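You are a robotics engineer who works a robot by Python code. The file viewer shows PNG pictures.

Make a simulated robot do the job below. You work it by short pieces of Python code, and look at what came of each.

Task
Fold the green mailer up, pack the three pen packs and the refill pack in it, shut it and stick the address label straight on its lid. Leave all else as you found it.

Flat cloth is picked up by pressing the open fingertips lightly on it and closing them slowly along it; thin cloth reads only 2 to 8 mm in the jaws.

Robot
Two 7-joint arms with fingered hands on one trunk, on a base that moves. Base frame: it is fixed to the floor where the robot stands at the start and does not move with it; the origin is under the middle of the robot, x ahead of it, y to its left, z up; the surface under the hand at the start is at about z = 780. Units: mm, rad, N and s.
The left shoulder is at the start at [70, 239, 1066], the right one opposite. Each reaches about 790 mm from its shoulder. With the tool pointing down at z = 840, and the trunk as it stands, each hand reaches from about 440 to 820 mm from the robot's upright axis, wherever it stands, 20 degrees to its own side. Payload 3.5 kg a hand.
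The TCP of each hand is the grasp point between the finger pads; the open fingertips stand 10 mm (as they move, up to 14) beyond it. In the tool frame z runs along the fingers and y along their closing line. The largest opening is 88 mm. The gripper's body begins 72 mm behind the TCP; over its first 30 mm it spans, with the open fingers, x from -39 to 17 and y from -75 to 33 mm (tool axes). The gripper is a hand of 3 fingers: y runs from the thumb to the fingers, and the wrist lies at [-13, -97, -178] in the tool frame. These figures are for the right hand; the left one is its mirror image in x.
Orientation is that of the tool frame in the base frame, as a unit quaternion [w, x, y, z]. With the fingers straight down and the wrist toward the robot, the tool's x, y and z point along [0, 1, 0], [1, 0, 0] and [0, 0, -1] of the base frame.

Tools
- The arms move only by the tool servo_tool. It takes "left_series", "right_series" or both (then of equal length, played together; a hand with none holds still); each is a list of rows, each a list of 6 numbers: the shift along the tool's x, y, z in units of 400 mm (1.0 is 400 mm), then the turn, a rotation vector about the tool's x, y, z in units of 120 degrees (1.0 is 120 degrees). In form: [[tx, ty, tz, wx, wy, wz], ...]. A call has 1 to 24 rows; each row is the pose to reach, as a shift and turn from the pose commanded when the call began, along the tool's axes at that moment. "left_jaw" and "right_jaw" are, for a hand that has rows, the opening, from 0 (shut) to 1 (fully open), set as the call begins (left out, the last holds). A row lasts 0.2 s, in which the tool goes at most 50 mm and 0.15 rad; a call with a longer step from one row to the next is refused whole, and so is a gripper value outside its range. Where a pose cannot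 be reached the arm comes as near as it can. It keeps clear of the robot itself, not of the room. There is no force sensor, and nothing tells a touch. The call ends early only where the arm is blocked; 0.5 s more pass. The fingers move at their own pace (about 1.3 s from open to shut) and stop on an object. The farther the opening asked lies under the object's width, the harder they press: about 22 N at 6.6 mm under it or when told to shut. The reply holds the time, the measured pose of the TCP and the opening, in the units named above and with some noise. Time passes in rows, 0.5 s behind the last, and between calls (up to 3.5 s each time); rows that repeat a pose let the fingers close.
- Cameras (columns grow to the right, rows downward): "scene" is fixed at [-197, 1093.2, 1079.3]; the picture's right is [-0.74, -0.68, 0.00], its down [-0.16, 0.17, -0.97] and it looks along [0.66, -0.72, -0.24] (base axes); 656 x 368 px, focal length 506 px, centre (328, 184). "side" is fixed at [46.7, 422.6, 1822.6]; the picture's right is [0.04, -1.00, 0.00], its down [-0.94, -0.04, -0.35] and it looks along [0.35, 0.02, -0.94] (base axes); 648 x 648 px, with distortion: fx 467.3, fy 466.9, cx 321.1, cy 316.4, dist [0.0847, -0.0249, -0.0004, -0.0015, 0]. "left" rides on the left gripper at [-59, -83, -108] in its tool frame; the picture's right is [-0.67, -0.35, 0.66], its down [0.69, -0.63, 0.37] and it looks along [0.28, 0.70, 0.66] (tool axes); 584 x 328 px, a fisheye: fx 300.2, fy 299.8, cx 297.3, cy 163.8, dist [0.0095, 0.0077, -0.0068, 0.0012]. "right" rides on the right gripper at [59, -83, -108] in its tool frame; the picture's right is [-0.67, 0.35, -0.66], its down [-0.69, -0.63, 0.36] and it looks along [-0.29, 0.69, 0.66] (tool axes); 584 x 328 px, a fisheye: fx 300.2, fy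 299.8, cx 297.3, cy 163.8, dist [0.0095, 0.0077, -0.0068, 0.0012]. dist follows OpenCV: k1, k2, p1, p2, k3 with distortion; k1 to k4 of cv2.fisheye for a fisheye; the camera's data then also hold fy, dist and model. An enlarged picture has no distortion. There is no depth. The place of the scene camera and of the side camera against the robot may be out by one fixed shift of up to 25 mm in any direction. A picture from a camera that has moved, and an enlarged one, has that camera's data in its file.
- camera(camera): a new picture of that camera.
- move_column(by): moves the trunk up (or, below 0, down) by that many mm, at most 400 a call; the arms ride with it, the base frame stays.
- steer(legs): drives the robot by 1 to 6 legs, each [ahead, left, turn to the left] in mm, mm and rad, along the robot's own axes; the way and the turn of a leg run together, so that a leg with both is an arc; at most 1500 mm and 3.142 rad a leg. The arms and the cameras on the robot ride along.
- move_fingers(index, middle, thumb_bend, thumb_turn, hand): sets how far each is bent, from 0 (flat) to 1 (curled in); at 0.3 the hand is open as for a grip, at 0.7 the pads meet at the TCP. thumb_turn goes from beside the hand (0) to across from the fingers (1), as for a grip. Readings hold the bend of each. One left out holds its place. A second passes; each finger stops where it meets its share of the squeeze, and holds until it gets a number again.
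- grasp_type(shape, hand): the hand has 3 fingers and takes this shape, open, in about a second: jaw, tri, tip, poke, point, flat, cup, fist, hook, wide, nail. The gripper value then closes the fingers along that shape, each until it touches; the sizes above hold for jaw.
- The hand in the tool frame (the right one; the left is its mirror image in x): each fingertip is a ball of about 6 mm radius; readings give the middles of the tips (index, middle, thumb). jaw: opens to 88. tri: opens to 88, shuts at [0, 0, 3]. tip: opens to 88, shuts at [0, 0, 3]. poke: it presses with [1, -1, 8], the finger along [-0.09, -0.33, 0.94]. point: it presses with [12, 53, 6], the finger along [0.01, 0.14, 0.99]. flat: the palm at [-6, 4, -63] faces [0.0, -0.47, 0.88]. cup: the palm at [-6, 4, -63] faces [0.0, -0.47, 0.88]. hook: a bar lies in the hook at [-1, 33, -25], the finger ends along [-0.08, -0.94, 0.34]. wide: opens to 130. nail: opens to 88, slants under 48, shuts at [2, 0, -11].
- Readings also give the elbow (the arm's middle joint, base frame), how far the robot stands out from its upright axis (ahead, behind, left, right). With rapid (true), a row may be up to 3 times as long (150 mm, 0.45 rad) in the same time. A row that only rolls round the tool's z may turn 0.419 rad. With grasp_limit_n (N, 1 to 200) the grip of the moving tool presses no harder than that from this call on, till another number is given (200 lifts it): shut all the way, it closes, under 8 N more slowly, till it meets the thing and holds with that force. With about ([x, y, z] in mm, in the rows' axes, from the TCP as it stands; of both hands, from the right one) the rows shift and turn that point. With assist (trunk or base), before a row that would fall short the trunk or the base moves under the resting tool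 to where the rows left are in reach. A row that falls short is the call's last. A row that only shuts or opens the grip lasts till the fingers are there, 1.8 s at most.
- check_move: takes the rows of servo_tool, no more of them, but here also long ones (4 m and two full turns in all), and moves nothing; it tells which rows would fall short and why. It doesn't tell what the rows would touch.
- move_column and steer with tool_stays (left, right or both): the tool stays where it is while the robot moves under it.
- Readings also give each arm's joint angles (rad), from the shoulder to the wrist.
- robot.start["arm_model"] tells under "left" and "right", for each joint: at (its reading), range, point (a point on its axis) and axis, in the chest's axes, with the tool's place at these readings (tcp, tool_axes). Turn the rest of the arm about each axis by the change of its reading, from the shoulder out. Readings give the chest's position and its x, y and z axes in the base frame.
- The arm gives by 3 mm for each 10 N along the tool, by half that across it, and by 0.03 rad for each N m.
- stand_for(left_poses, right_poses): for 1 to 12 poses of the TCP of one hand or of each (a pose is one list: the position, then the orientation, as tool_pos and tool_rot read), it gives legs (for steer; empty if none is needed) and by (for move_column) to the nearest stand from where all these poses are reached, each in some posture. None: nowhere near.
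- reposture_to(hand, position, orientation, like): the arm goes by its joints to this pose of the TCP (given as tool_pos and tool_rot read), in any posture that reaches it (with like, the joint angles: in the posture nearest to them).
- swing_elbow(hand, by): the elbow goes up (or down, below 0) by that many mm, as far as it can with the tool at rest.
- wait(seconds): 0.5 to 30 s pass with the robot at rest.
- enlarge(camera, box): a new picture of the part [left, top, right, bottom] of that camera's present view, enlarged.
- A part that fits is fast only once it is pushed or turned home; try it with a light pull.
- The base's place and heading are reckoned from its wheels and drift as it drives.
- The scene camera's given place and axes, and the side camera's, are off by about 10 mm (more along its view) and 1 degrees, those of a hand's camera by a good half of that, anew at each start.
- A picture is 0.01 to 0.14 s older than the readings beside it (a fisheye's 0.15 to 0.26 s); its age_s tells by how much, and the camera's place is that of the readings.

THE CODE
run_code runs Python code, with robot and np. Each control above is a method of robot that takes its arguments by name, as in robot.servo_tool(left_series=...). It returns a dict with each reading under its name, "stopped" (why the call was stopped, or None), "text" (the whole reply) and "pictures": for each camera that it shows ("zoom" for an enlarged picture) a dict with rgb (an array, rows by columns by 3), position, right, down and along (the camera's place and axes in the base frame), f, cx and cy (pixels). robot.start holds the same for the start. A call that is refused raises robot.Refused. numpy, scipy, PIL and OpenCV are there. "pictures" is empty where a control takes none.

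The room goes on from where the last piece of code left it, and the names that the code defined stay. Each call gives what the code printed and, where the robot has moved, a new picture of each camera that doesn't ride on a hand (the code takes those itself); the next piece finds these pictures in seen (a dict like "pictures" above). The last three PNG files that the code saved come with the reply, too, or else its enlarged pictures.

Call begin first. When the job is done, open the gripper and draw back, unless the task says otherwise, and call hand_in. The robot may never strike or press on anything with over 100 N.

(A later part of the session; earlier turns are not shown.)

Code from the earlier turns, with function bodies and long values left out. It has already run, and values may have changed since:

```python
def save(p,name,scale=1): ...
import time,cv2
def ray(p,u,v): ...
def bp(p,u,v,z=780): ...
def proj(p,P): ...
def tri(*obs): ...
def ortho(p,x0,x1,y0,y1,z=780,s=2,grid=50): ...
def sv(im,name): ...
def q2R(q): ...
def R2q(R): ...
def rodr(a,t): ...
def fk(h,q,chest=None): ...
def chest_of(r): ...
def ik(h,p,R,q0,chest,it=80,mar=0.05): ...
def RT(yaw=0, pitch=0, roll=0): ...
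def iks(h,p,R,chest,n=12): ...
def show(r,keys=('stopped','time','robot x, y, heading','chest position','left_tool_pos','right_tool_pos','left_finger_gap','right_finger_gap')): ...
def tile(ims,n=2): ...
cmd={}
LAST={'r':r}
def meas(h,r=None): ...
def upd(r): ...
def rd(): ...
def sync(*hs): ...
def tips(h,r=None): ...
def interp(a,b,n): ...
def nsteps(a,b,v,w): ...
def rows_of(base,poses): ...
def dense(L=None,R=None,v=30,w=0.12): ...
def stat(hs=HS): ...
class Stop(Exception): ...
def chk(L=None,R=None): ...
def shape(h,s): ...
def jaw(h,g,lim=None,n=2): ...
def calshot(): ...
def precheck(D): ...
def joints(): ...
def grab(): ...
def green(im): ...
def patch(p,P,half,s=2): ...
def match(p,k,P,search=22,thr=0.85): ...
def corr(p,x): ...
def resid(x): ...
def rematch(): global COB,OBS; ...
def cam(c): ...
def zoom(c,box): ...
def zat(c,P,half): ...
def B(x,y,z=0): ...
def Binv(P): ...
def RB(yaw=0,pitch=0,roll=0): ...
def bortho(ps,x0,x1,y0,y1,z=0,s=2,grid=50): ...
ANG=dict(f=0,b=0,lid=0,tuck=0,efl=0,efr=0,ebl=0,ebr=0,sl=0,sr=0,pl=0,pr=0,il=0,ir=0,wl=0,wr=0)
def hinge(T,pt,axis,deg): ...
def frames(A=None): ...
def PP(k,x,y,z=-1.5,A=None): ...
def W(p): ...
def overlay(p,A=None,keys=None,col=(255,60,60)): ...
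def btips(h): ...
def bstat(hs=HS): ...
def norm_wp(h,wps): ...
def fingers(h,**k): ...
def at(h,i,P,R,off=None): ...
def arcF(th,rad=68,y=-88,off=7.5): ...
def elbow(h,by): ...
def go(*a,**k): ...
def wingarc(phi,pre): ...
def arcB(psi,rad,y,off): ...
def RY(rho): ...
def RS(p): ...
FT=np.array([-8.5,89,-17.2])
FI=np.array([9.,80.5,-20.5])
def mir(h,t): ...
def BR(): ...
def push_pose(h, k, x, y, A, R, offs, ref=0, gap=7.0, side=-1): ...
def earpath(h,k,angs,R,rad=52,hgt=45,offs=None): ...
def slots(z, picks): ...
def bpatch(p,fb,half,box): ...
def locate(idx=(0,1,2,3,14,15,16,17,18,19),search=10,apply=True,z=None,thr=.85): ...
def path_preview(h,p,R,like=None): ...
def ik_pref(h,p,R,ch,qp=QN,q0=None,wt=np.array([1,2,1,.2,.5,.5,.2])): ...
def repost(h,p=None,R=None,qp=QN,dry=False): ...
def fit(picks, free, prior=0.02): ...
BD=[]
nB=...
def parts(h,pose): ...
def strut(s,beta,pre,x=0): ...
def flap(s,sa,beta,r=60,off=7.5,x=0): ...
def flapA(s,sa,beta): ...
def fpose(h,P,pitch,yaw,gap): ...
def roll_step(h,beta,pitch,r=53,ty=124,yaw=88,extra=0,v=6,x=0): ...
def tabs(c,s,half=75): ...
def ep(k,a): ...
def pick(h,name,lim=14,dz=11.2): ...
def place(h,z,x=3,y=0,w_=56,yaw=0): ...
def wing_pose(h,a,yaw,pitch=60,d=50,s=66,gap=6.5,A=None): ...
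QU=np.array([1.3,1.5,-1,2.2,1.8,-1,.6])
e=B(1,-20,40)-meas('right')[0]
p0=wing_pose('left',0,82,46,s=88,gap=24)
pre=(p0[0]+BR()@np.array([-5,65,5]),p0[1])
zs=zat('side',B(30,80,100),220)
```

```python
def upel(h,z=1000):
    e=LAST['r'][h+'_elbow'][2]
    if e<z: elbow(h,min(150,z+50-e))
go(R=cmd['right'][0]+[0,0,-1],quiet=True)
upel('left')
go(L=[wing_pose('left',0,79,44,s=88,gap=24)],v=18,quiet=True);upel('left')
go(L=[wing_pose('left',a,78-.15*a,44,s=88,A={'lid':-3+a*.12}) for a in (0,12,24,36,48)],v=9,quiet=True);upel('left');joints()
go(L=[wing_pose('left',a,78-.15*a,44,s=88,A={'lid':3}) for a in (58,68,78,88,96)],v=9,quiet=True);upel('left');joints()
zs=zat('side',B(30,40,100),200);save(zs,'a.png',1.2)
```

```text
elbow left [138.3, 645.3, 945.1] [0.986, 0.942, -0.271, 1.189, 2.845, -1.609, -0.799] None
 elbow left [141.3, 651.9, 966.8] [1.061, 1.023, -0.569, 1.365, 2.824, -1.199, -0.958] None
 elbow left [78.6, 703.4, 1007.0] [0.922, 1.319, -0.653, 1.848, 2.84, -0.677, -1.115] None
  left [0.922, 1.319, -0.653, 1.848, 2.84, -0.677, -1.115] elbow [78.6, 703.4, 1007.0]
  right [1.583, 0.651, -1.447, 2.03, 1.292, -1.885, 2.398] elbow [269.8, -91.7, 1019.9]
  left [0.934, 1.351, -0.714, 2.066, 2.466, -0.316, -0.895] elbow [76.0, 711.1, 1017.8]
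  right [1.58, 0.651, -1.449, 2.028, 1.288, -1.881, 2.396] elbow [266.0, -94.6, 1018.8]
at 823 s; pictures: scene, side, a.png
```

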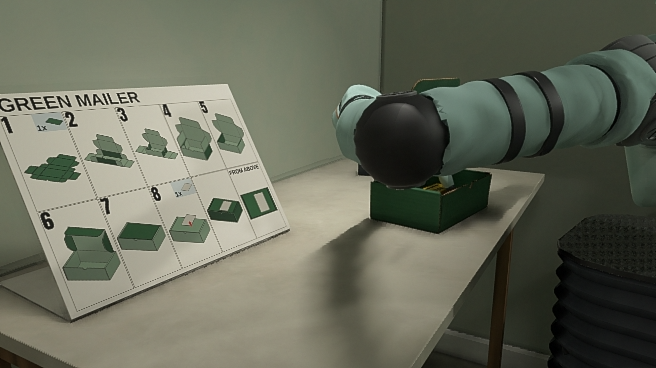

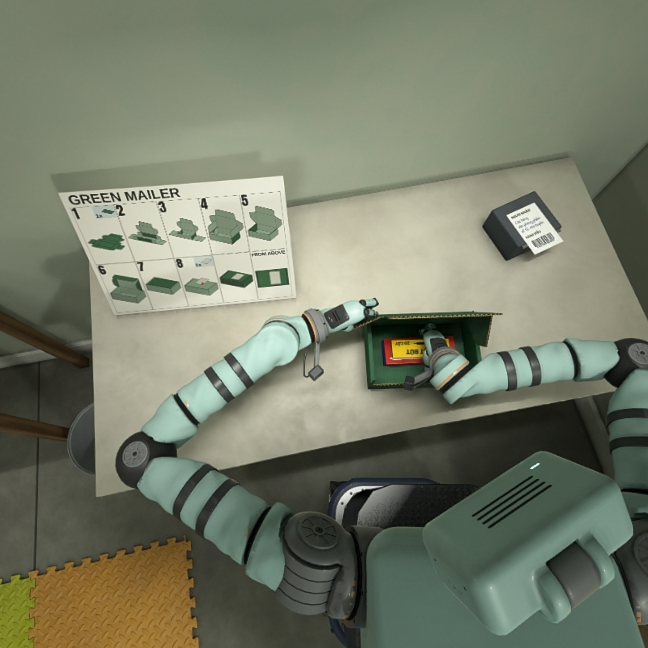

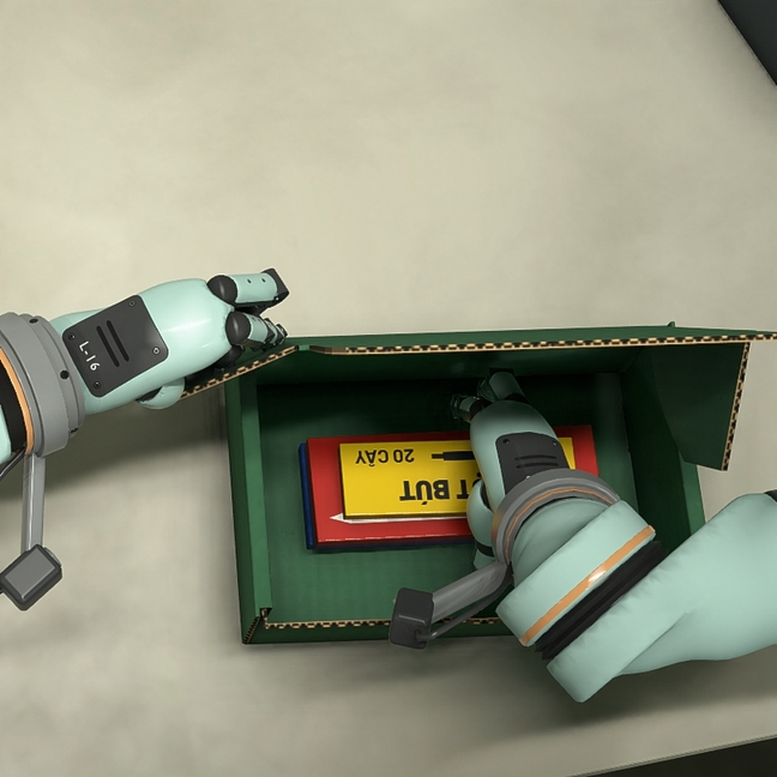

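```python
bstat()
pl=cam('left');save(pl,'a.png',1.5)
z1=zat('scene',B(70,110,85),60);save(z1,'b.png',1.2)
z2=zat('side',B(60,110,110),70);save(z2,'c.png',1)
```

```text
left box tcp [ 34.2 111.7 166.1] err [0.2 0.3 1.5] tips [[33.7, 107.8, 164.8], [28.7, 141.7, 192.4], [18.0, 133.1, 189.6]] bend [0.71, 0.93, 1.0, 1.0]
 right box tcp [  0.9 -19.7  10. ] err [-0.   0.1  6.5] tips [[49.8, -15.4, 9.2], [48.6, -28.5, 7.4], [-48.1, -18.5, 8.1]] bend [0.3, 0.32, 0.36, 0.97]
at 826 s; pictures: a.png, b.png, c.png
```

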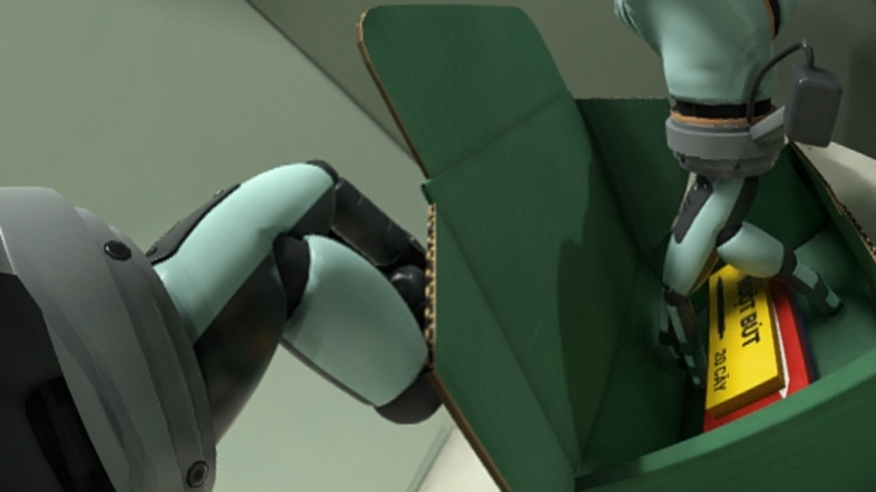

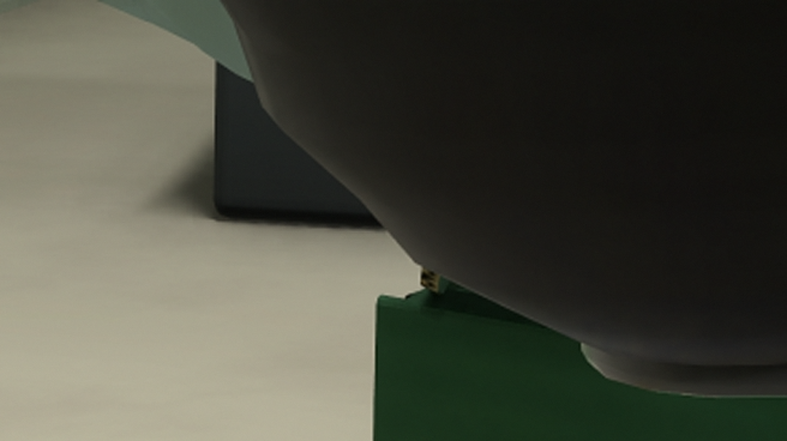

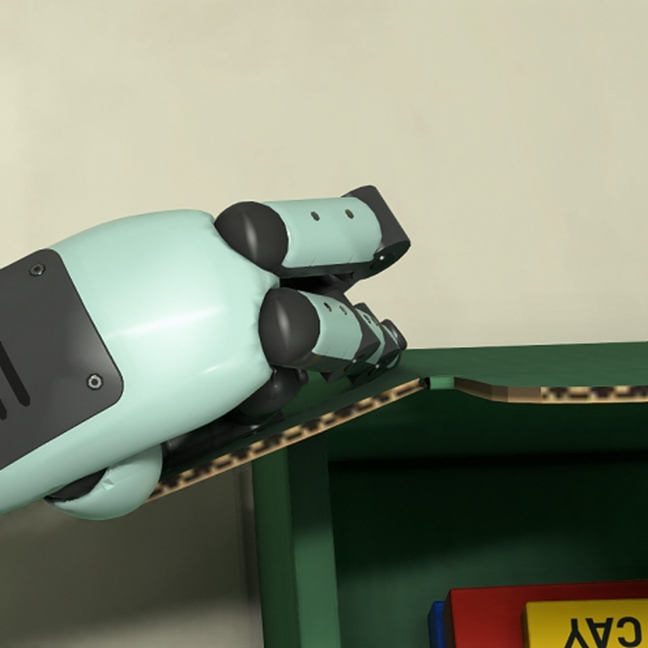

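```python
R0=cmd['left'][1]
go(L=[(B(70,120,166),R0),(B(110,140,163),RB(-72,44))],v=10,quiet=True);upel('left')
go(L=[(B(118,205,163),RB(-74,42))],v=15,quiet=True);upel('left')
go(R=[B(0,-20,50)],v=12,quiet=True)
go(R=[B(-25,-20,110)],v=20,quiet=True)
joints()
zs=zat('side',B(30,20,100),200);save(zs,'a.png',1.3)
pr_=cam('right');save(pr_,'b.png',1.5)
```

```text
elbow left [123.9, 675.1, 1000.5] [1.1, 1.173, -0.757, 1.58, 2.857, -0.822, -1.089] None
 elbow left [119.3, 676.4, 982.1] [1.004, 1.133, -0.532, 1.396, 2.833, -1.176, -0.944] None
  left [1.002, 1.133, -0.531, 1.4, 2.833, -1.176, -0.944] elbow [116.0, 677.2, 984.6]
  right [1.824, 0.735, -1.361, 2.171, 1.663, -1.998, 2.503] elbow [272.3, -95.8, 1105.1]
at 836 s; pictures: scene, side, a.png, b.png
```

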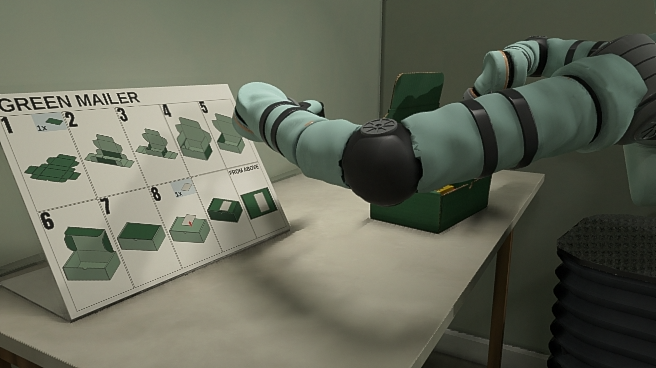

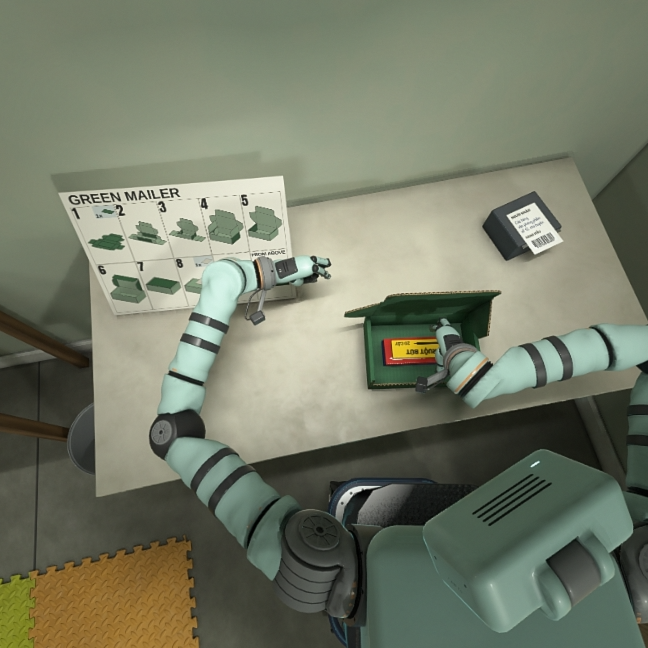

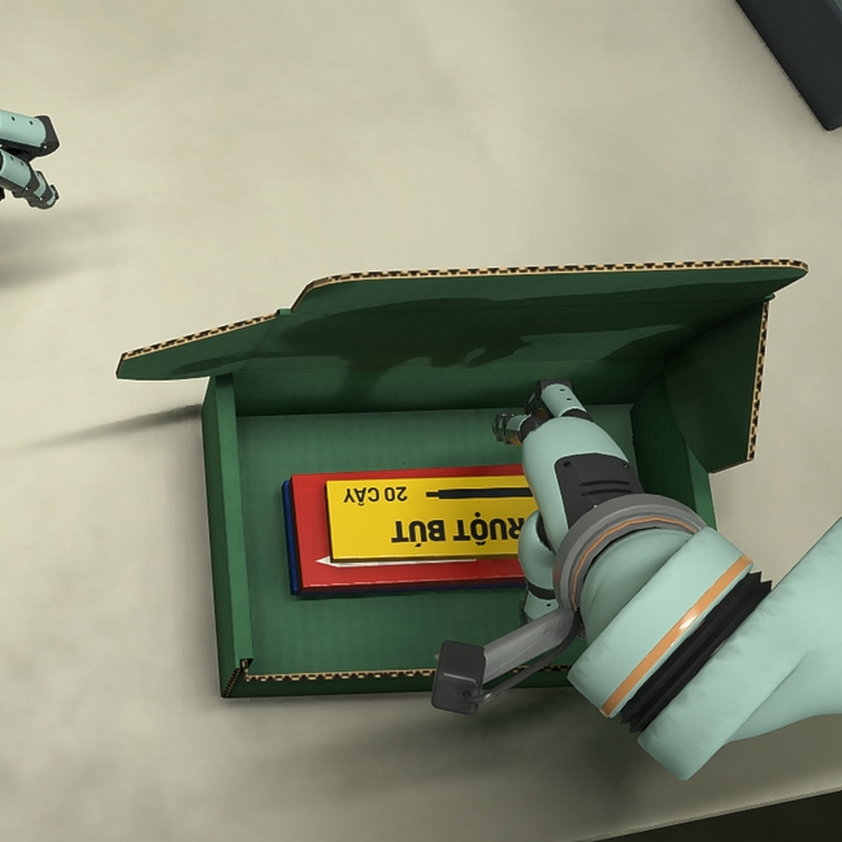

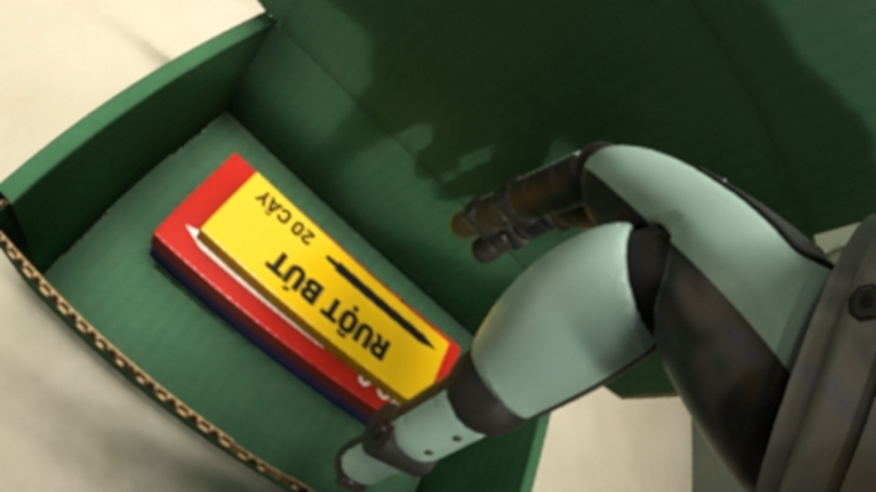

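```python
s=1.3
ANG.update(lid=20,wl=15)
fit([(zs,'f',-149.3,112.7,243/s,679/s),(zs,'floor',-74.3,117.5,222/s,697/s),(zs,'floor',72.8,108,238/s,415/s),(zs,'floor',72.8,-108,631/s,403/s),
 (zs,'lid',293.8,105,279/s,311/s),(zs,'lid',293.8,-105,774/s,296/s),(zs,'wl',263.5,170,122/s,354/s),(zs,'wl',212.5,170,116/s,378/s),(zs,'wr',263.5,-170,751/s,460/s),(zs,'wr',212.5,-170,712/s,472/s),(pr_,'floor',72.8,108,227/1.5,113/1.5)],['X','Y','A','lid','b','wl','wr','f'])
sv(cv2.resize(overlay(zs),None,fx=1.3,fy=1.3),'a.png');sv(cv2.resize(overlay(pr_),None,fx=1.5,fy=1.5),'b.png')
```

```text
{'X': np.float64(337.8), 'Y': np.float64(220.5), 'A': np.float64(4.3), 'lid': np.float64(6.4), 'b': np.float64(92.9), 'wl': np.float64(10.1), 'wr': np.float64(94.7), 'f': np.float64(84.6)} res [ 1.9 -0.1 -0.4 -1.3 -8.5  0.5  0.4  0.7  0.3 -0.2  0.2  0.3  1.6  0.4  1.6 -1.1  0.  -0.7 -0.   1.   1.2  2.9]
at 836 s; pictures: a.png, b.png
```

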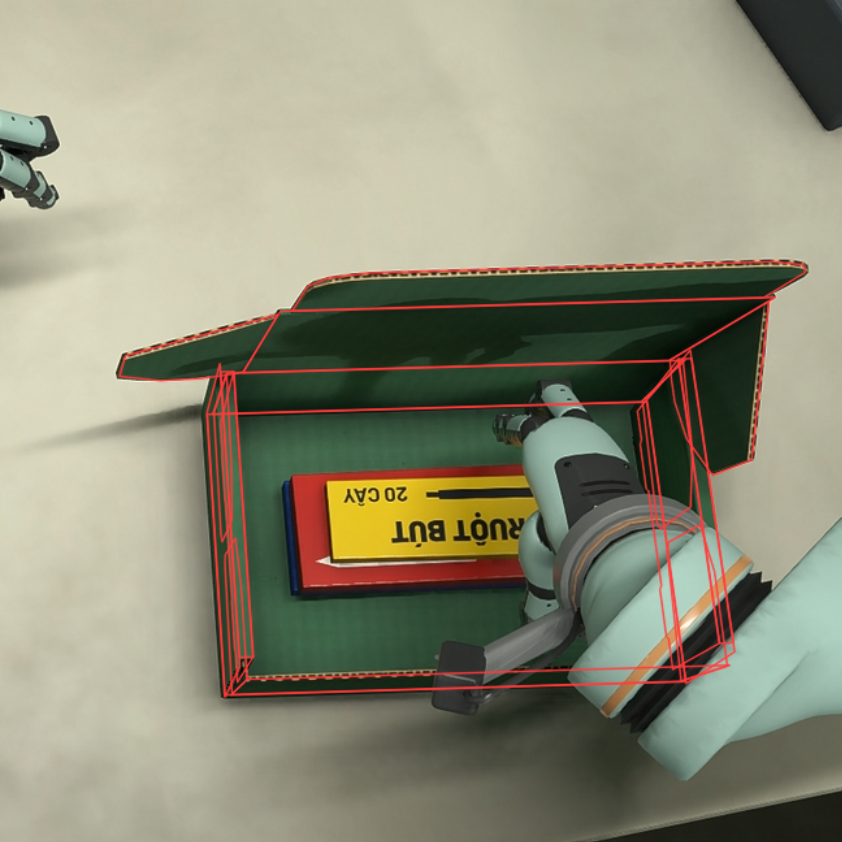

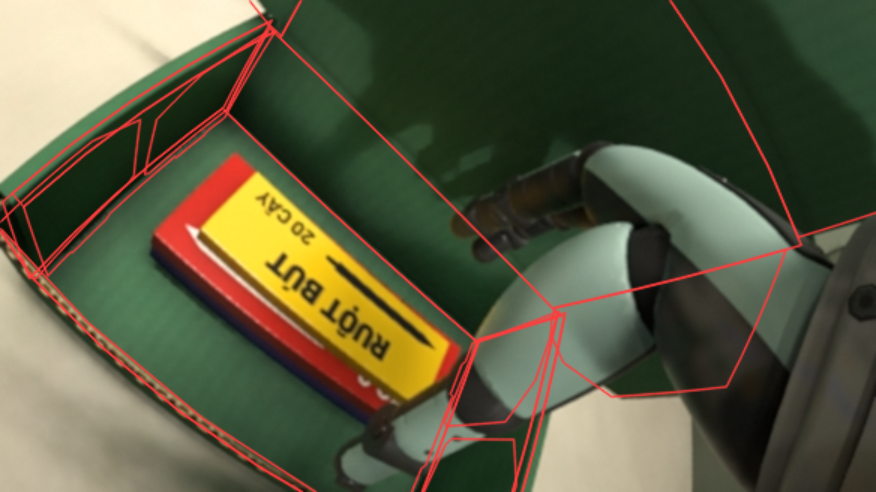

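```python
go(R=[(B(-45,0,135),RB(0,20)),(B(-25,15,135),RB(0,45))],v=20,w=.1);joints()
fingers('right',index=0,middle=0);upd(robot.wait(seconds=2));rd()
print(LAST['r']['right_fingertips'],LAST['r']['right_bend']);bstat(['right'])
zs=zat('side',B(0,20,100),220);save(zs,'a.png',1.2)
```

```text
CHECK: ['right hand would fall short: row 6, 7, 8, 9 (row 6: joint 7 at its end (1 is at the shoulder); short by 5.0 mm and 0.105 rad; another posture of the arm reaches the last pose; with assist the robot looks for a place from which the rows are in reach)'] of 9
Traceback (most recent call last):
  File "code127", line 1, in <module>
    go(R=[(B(-45,0,135),RB(0,20)),(B(-25,15,135),RB(0,45))],v=20,w=.1);joints()
    ~~^^^^^^^^^^^^^^^^^^^^^^^^^^^^^^^^^^^^^^^^^^^^^^^^^^^^^^^^^^^^^^^^
  File "code31", line 7, in go
    r=_go(*a,**k)
  File "code16", line 18, in go
    if check and not precheck(D): raise Stop('unreachable')
                                  ^^^^^^^^^^^^^^^^^^^^^^^^^
Stop: unreachable
at 836 s; pictures: scene, side
```

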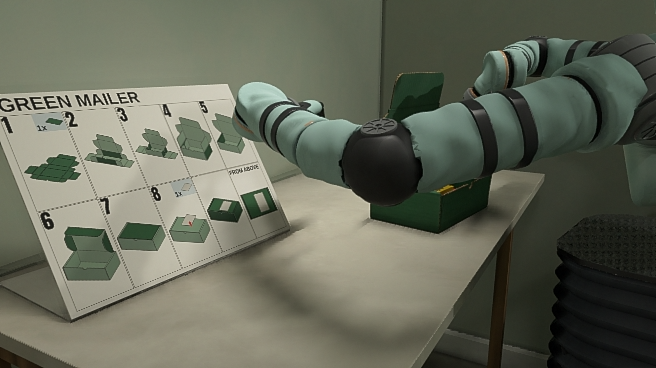

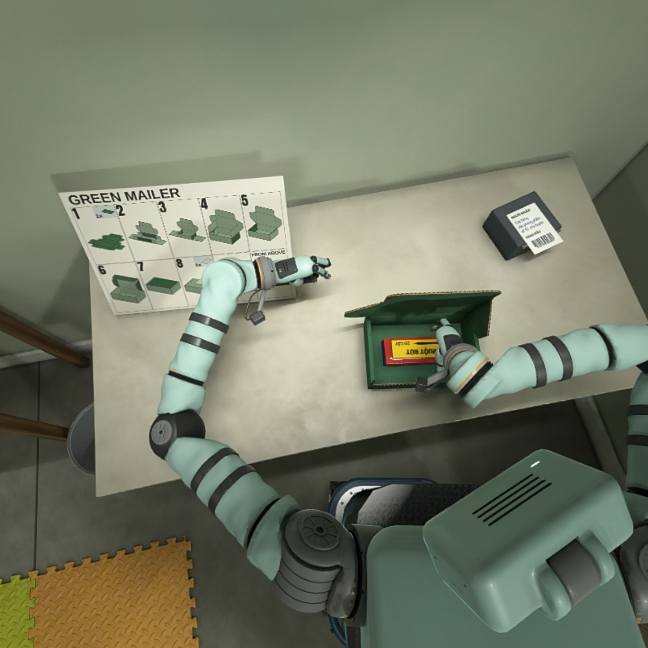

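```python
ch=chest_of(LAST['r']);q0=np.array(LAST['r']['right_joint angles']);print(q0,robot.start['arm_model']['right']['range'])
TO=np.array([0,-50,1.])
for yw in (20,30,40):
  for pt in (45,60):
    R=RB(yw,pt);p=B(0,-20,52)-R@TO
    q,e=ik_pref('right',p,R,ch,np.array([1.5,1,-1.3,2.2,1.2,-1.3,1.8]),q0=q0)
    print(yw,pt,Binv(p),np.round(q,2).tolist(),round(e,4),fk('right',q,ch)[2][3],'FI',Binv(p+R@FI),'FT',Binv(p+R@FT),{k:Binv(v).round().tolist() for k,v in parts('right',(p,R)).items()})
```

```text
[ 1.8  0.7 -1.4  2.2  1.7 -2.   2.5] [[-1.15192, 2.96706], [-0.40143, 2.56563], [-2.56563, 2.56563], [0.03491, 2.51327], [-2.86234, 2.86234], [-2.86234, 2.86234], [-3.00197, 3.00197]]
20 45 [32.6 -8.1 88.1] [1.38, 0.81, -1.48, 2.24, 0.18, -1.64, 2.19] 0.0001 [ 241.9 -155.7  982.1] FI [ 69.3  14.8 159.5] FT [ 83.2   1.2 163.2] {'wrist': [-146.0, -87.0, 145.0], 'flange': [-95.0, -68.0, 138.0], 'cam': [-115.0, 1.0, 106.0]}
20 60 [ 22.7 -11.7  95.8] [1.33, 0.78, -1.6, 2.22, -0.17, -1.76, 2.36] 0.0007 [ 235.8 -155.2  963.5] FI [ 40.7   4.4 175.8] FT [ 53.4  -9.6 181.5] {'wrist': [-163.0, -93.0, 101.0], 'flange': [-112.0, -75.0, 107.0], 'cam': [-124.0, -2.0, 78.0]}
30 45 [30.  -2.7 88.1] [1.34, 0.89, -1.44, 2.24, 0.02, -1.3, 2.05] 0.0005 [ 230.3 -181.   985.8] FI [ 62.2  26.3 159.5] FT [ 78.2  15.3 163.2] {'wrist': [-132.0, -111.0, 145.0], 'flange': [-85.0, -84.0, 138.0], 'cam': [-116.0, -19.0, 106.0]}
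30 60 [20.9 -7.9 95.8] [1.33, 0.88, -1.61, 2.22, -0.37, -1.45, 2.34] 0.0006 [ 228.  -180.5  977.6] FI [ 35.9  11.1 175.8] FT [ 50.8  -0.5 181.5] {'wrist': [-148.0, -121.0, 101.0], 'flange': [-101.0, -93.0, 107.0], 'cam': [-126.0, -24.0, 78.0]}
40 45 [26.5  2.3 88.1] [1.28, 0.96, -1.36, 2.21, -0.11, -0.96, 1.9] 0.0005 [ 216.4 -201.7  982.2] FI [ 53.3  36.4 159.5] FT [ 70.9  28.4 163.2] {'wrist': [-114.0, -133.0, 145.0], 'flange': [-72.0, -98.0, 138.0], 'cam': [-115.0, -39.0, 106.0]}
40 60 [18.5 -4.5 95.8] [1.34, 0.96, -1.61, 2.19, -0.58, -1.16, 2.39] 0.0003 [ 220.6 -199.5  991.2] FI [ 29.9  16.9 175.8] FT [ 46.6   8.  181.5] {'wrist': [-128.0, -145.0, 101.0], 'flange': [-87.0, -110.0, 107.0], 'cam': [-123.0, -46.0, 78.0]}
at 836 s; pictures: none, as the robot has not moved
```

```python
RH=RB(25,45)
go(R=[(B(-45,-20,135),RB(15,20)),(B(-25,-10,135),RH)],v=20,w=.1);joints()
fingers('right',index=0,middle=0);upd(robot.wait(seconds=2));rd()
print(LAST['r']['right_fingertips'],LAST['r']['right_bend']);bstat(['right'])
zs=zat('side',B(0,20,100),220);save(zs,'a.png',1.2)
```

```text
right tcp [314.  209.  917.1] err [ 0.3  0.3 -0.2] rot err [-0.3 -0.2 -0. ] gap 87.7 tips [[342.9, 230.8, 950.2], [351.9, 220.4, 950.0], [284.0, 192.5, 880.7]]
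  left [1.004, 1.134, -0.529, 1.4, 2.834, -1.176, -0.941] elbow [118.8, 675.9, 984.9]
  right [1.011, 0.738, -1.037, 2.506, 0.243, -1.649, 1.689] elbow [192.0, -168.9, 895.1]
[[7.9, 62.2, -3.4], [-9.0, 89.3, -16.8], [0.4, -51.3, 0.6]] [0.18, 0.0, 0.31, 1.0]
 right box tcp [-24.4  -9.5 134.5] err [ 0.6  0.5 -0.5] tips [[9.9, 15.4, 180.8], [25.8, 4.3, 209.5], [-57.1, -24.5, 97.9]] bend [0.18, 0.0, 0.31, 1.0]
at 842 s; pictures: scene, side, a.png
```

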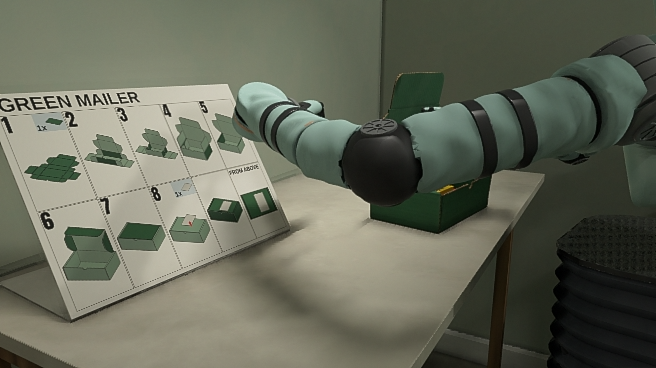

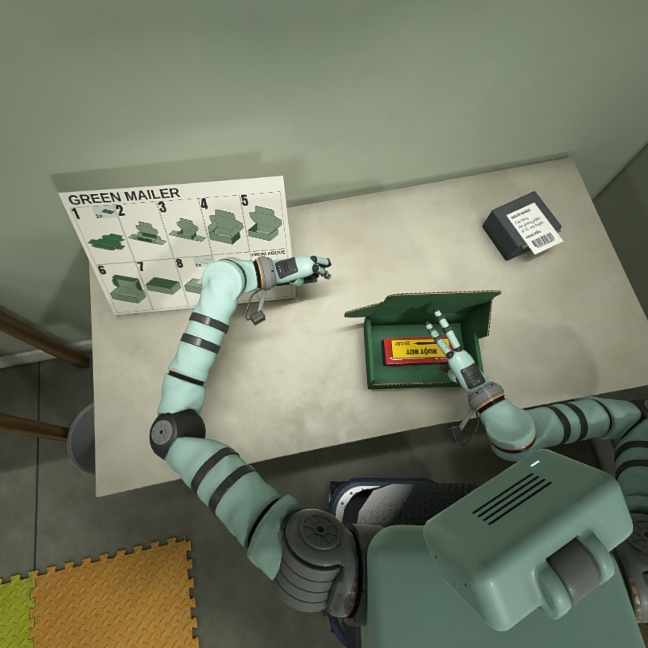

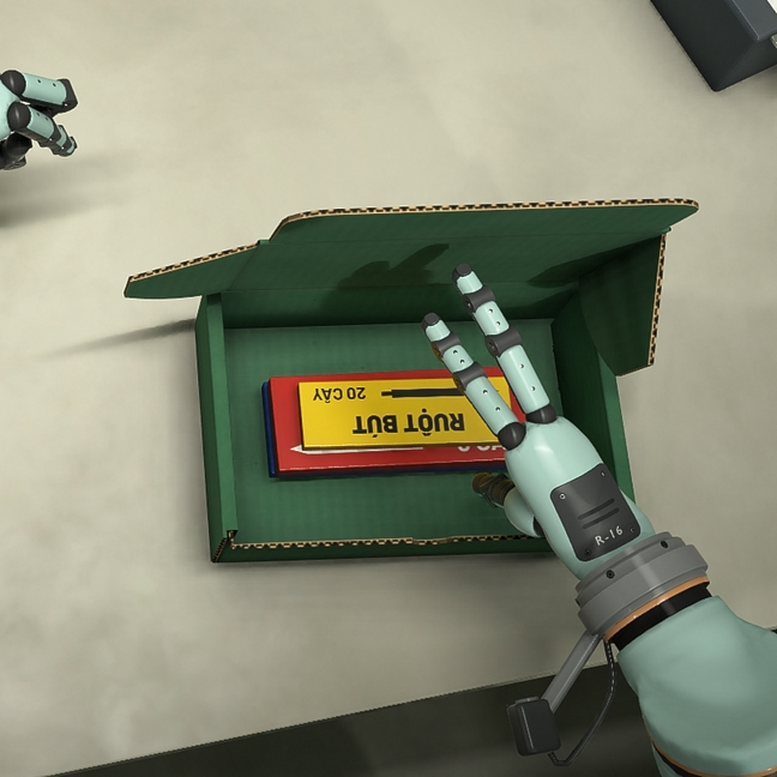

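```python
upel('right');upd(robot.wait(seconds=2));rd();print(LAST['r']['right_fingertips'])
TO=np.array(LAST['r']['right_fingertips'][2])
def thumb_at(x,y,z,R):return (B(x,y,z)-R@TO,R)
go(R=[thumb_at(-35,-18,68,RH)],v=15,quiet=True);upel('right')
go(R=[thumb_at(-5,-12,60,RH)],v=7,quiet=True);upel('right');bstat(['right'])
go(R=[thumb_at(-5,-12,48,RH)],v=4,quiet=True);bstat(['right']);joints()
zs=zat('side',B(20,20,100),200);save(zs,'a.png',1.3)
pr_=cam('right');save(pr_,'b.png',1.5)
```

```text
elbow right [251.9, -156.3, 1043.5] [1.587, 0.881, -1.597, 2.512, 0.349, -1.834, 2.342] None
[[9.3, 75.0, -13.3], [-9.2, 88.7, -16.4], [0.0, -49.9, 1.6]]
 right box tcp [26.6  2.6 96.6] err [0.7 0.1 0.2] tips [[60.7, 29.9, 168.8], [77.5, 16.8, 172.1], [-4.2, -12.0, 60.2]] bend [0.0, 0.0, 0.31, 1.0]
 right box tcp [26.5  3.8 83.8] err [ 0.6  1.3 -0.6] tips [[60.8, 31.1, 155.9], [76.8, 18.0, 154.3], [-4.5, -10.7, 47.5]] bend [0.0, 0.0, 0.31, 1.0]
  left [1.004, 1.134, -0.531, 1.4, 2.834, -1.175, -0.942] elbow [118.6, 675.8, 983.6]
  right [1.569, 0.822, -1.688, 2.26, 0.159, -1.613, 2.354] elbow [257.4, -143.5, 1029.9]
at 849 s; pictures: scene, side, a.png, b.png
```

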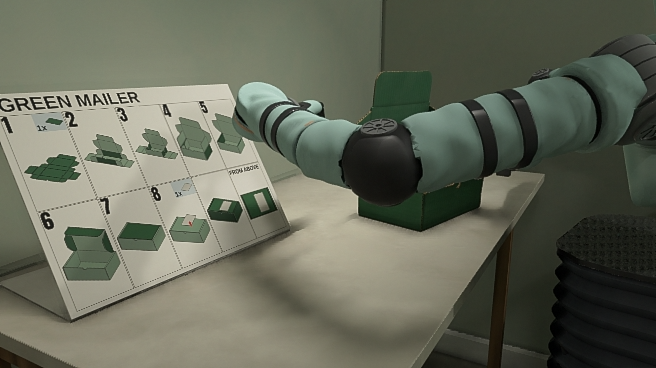

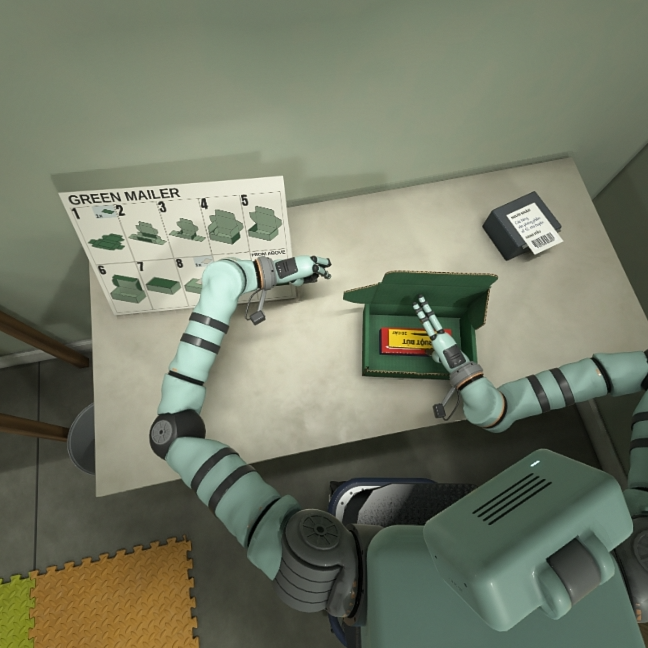

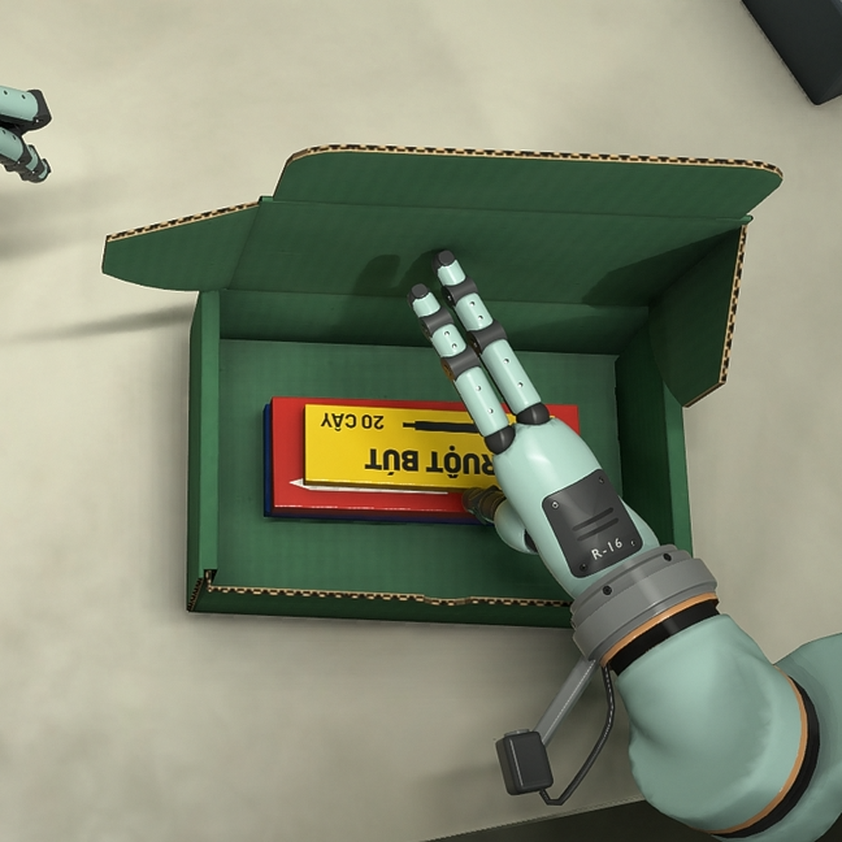

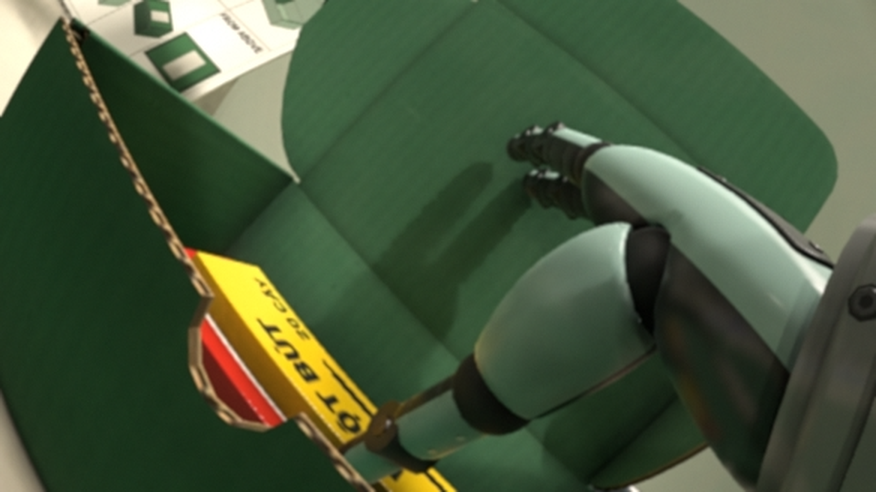

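```python
s=1.3
fit([(zs,'f',-149.3,112.7,208/s,589/s),(zs,'floor',-74.3,117.5,189/s,610/s),(zs,'floor',72.8,-108,616/s,355/s),
 (zs,'lid',293.8,105,261/s,198/s),(zs,'lid',293.8,-105,751/s,218/s),(zs,'wl',263.5,170,107/s,237/s),(zs,'wl',212.5,170,103/s,272/s),(zs,'wr',263.5,-170,724/s,383/s),(zs,'wr',212.5,-170,687/s,405/s),(pr_,'b',149.3,105,300/1.5,181/1.5),(pr_,'f',-149.3,112.7,68/1.5,20/1.5)],['X','Y','A','lid','b','wl','wr','f'])
bstat(['right'])
for yw,pt in ((40,48),(45,48),(40,52)):
    p,R=thumb_at(-2,-25,52,RB(yw,pt));ft=Binv(p+R@FT);Rk,t=frames()['lid'];print(yw,pt,ft,Rk.T@(ft-t))
```

```text
{'X': np.float64(357.6), 'Y': np.float64(228.3), 'A': np.float64(0.3), 'lid': np.float64(1.5), 'b': np.float64(93.2), 'wl': np.float64(9.0), 'wr': np.float64(93.9), 'f': np.float64(85.2)} res [ 0.4  0.5 -1.3  0.4 -0.5  0.1 -0.6  0.5 -0.4 -0.3 -0.   0.3 -0.2 -0.3 -0.1 -1.1  0.1  1.3 -1.5  4.2 -0.8  2.4]
 right box tcp [ 6.4 -2.  83.8] err [ 0.5  1.4 -0.6] tips [[38.7, 27.6, 155.9], [55.6, 15.7, 154.3], [-23.5, -18.7, 47.5]] bend [0.0, 0.0, 0.31, 1.0]
40 48 [ 64.   19.3 167.8] [243.9  19.3  -3.1]
45 48 [ 59.9  24.8 167.8] [244.2  24.8   1. ]
40 52 [ 57.6  13.9 173. ] [249.6  13.9   2.8]
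at 849 s; pictures: none, as the robot has not moved
```

```python
RH=RB(45,50)
def lidz(P):
    Rk,t=frames()['lid'];return (Rk.T@(Binv(P)-t)).round(1)
p,R=thumb_at(-4,-22,52,RH);print(lidz(p+R@FT),lidz(p+R@FI))
go(R=[cmd['right'][0]+BR()@np.array([-4,0,16])],v=8,quiet=True)
go(R=[thumb_at(-8,-22,63,RH)],v=8,w=.06,quiet=True);upel('right')
go(R=[thumb_at(-4,-22,56,RH)],v=5,quiet=True);bstat(['right'])
go(R=[thumb_at(-4,-22,47,RH)],v=4,quiet=True);bstat(['right']);joints()
zs=zat('side',B(20,20,100),200);save(zs,'a.png',1.3)
pr_=cam('right');save(pr_,'b.png',1.5)
```

```text
[247.3  24.9   5.7] [244.4  31.7  24. ]
 right box tcp [18.9 -1.1 94.8] err [ 1.1 -0.9 -0.5] tips [[36.9, 31.4, 170.6], [56.0, 23.2, 176.9], [-2.8, -22.8, 55.4]] bend [0.0, 0.0, 0.31, 1.0]
 right box tcp [16.7 -1.4 89.8] err [-1.1 -1.2  3.5] tips [[35.5, 31.8, 165.1], [55.2, 23.7, 169.6], [-2.8, -21.2, 53.4]] bend [0.0, 0.0, 0.32, 1.0]
  left [1.005, 1.133, -0.531, 1.395, 2.834, -1.178, -0.942] elbow [119.7, 676.0, 983.6]
  right [1.655, 0.951, -1.822, 2.175, -0.316, -1.141, 2.45] elbow [246.8, -172.8, 1060.8]
at 854 s; pictures: scene, side, a.png, b.png
```

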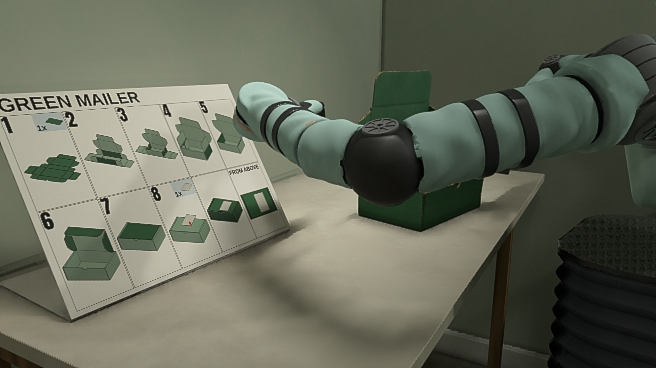

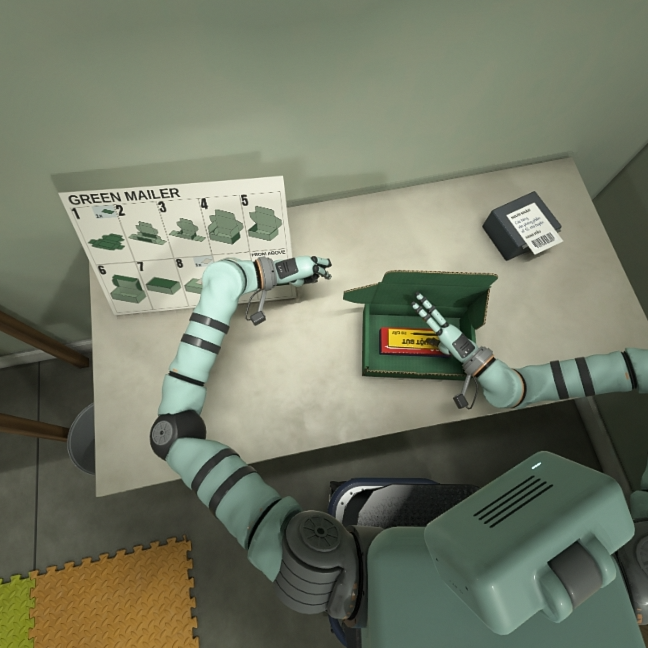

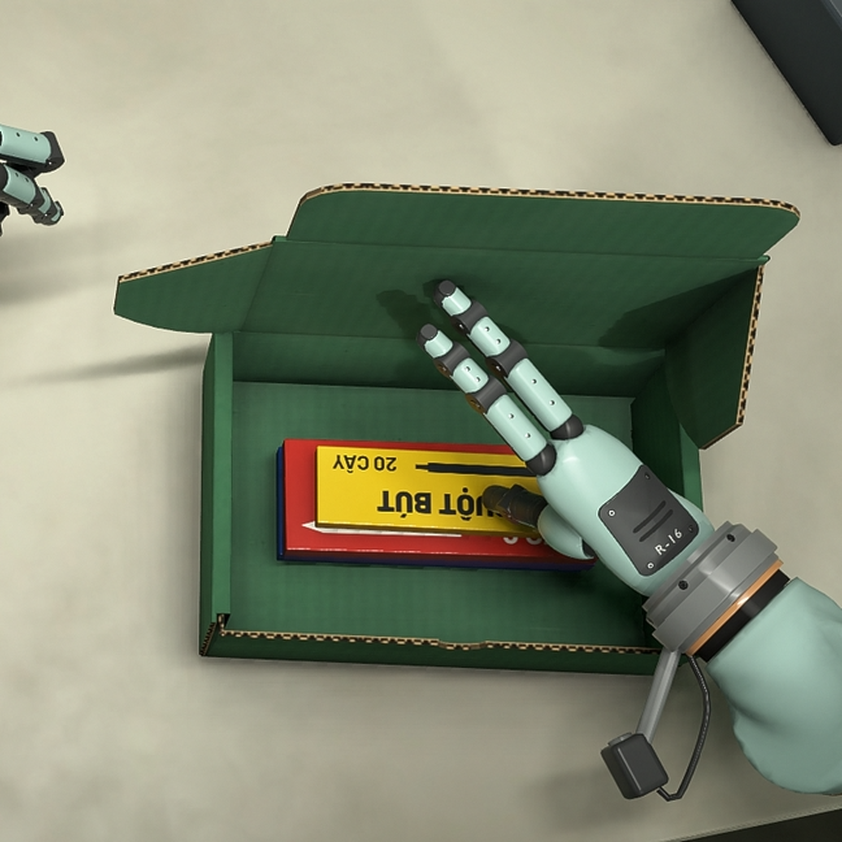

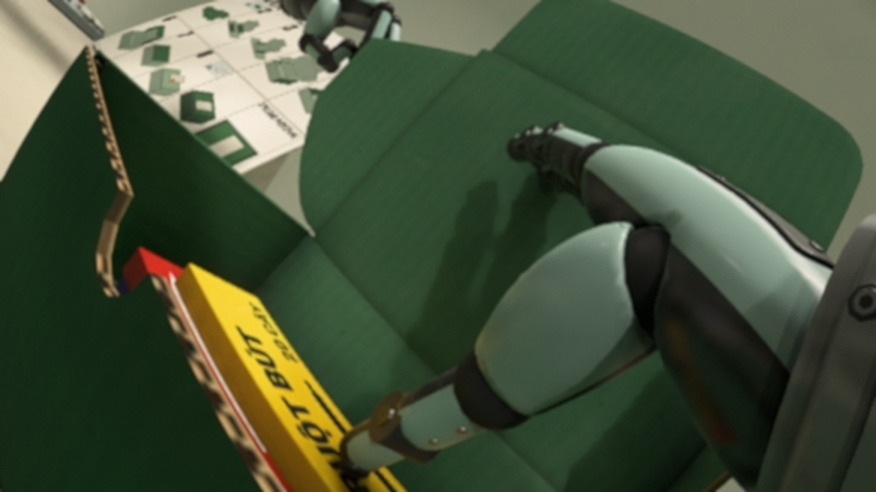

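```python
go(L=[wing_pose('left',5,80,46,s=82,d=52,gap=22)],v=15,quiet=True);upel('left')
go(L=[wing_pose('left',a,79-.15*a,46,s=82,d=52) for a in (8,18,28,38,50)],v=8,quiet=True);upel('left');bstat()
zs=zat('side',B(20,40,100),200);save(zs,'a.png',1.3)
```

```text
elbow left [140.2, 648.8, 958.2] [1.019, 0.99, -0.494, 1.353, 2.85, -1.304, -0.941] None
 elbow left [82.4, 697.7, 985.4] [0.855, 1.239, -0.574, 1.787, 2.845, -0.794, -1.119] None
 left box tcp [ 29.5 146.5 154.4] err [-0.4 -1.7  0.6] tips [[28.4, 144.7, 152.3], [27.7, 177.8, 179.7], [16.6, 169.5, 175.4]] bend [0.71, 0.93, 1.0, 1.0]
 right box tcp [16.1 -2.  89.8] err [-1.7 -1.8  3.5] tips [[34.6, 31.1, 165.2], [52.9, 22.3, 177.9], [-3.4, -20.7, 53.7]] bend [0.0, 0.0, 0.32, 1.0]
at 860 s; pictures: scene, side, a.png
```

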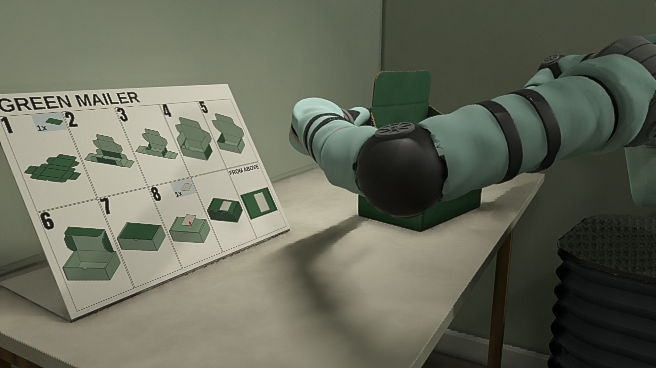

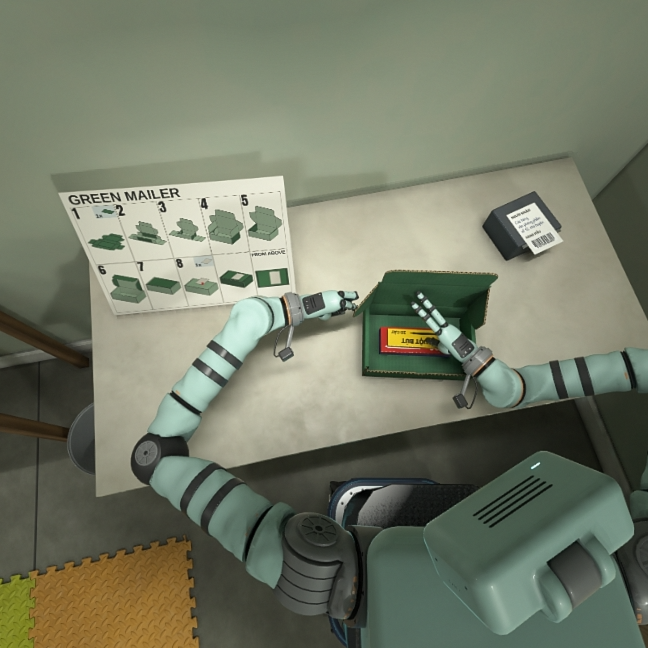

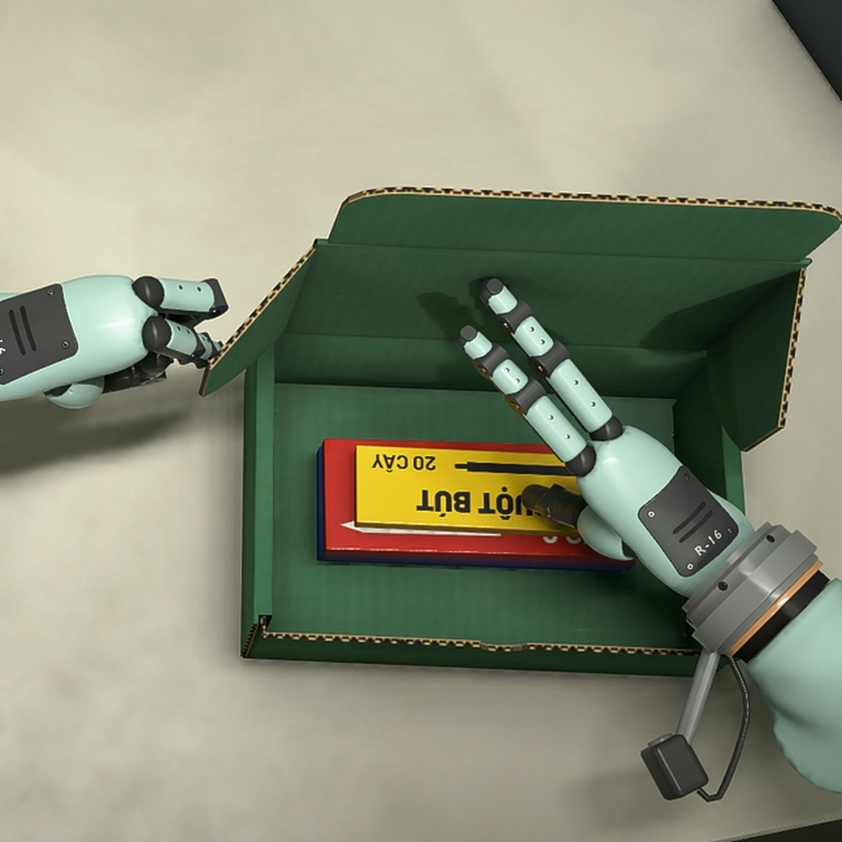

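```python
go(L=[wing_pose('left',a,79-.16*a,46,s=82,d=50) for a in (60,70,80,90,100)],v=8,quiet=True);upel('left')
go(L=[wing_pose('left',a,79-.17*a,46,s=80,d=48,A={'lid':1.5-(a-100)*.15}) for a in (110,120,129)],v=7,quiet=True);bstat();joints()
zs=zat('side',B(20,40,100),200);save(zs,'a.png',1.3)
```

```text
elbow left [78.4, 706.1, 1010.2] [0.939, 1.339, -0.778, 2.032, 2.794, -0.321, -1.264] None
 left box tcp [ 27.1  82.8 155.6] err [-0.3 -1.9  0.9] tips [[28.1, 79.3, 155.2], [16.8, 113.4, 181.0], [8.8, 101.8, 176.6]] bend [0.7, 0.93, 1.0, 1.0]
 right box tcp [17.7 -1.5 89.7] err [-0.1 -1.3  3.4] tips [[36.4, 31.2, 165.2], [55.4, 23.2, 171.4], [-0.5, -20.1, 53.7]] bend [0.0, 0.0, 0.32, 1.0]
  left [1.108, 1.333, -0.972, 2.089, 2.667, -0.04, -1.236] elbow [100.6, 696.9, 1027.6]
  right [1.649, 0.946, -1.822, 2.168, -0.323, -1.143, 2.454] elbow [244.7, -169.7, 1063.0]
at 865 s; pictures: scene, side, a.png
```

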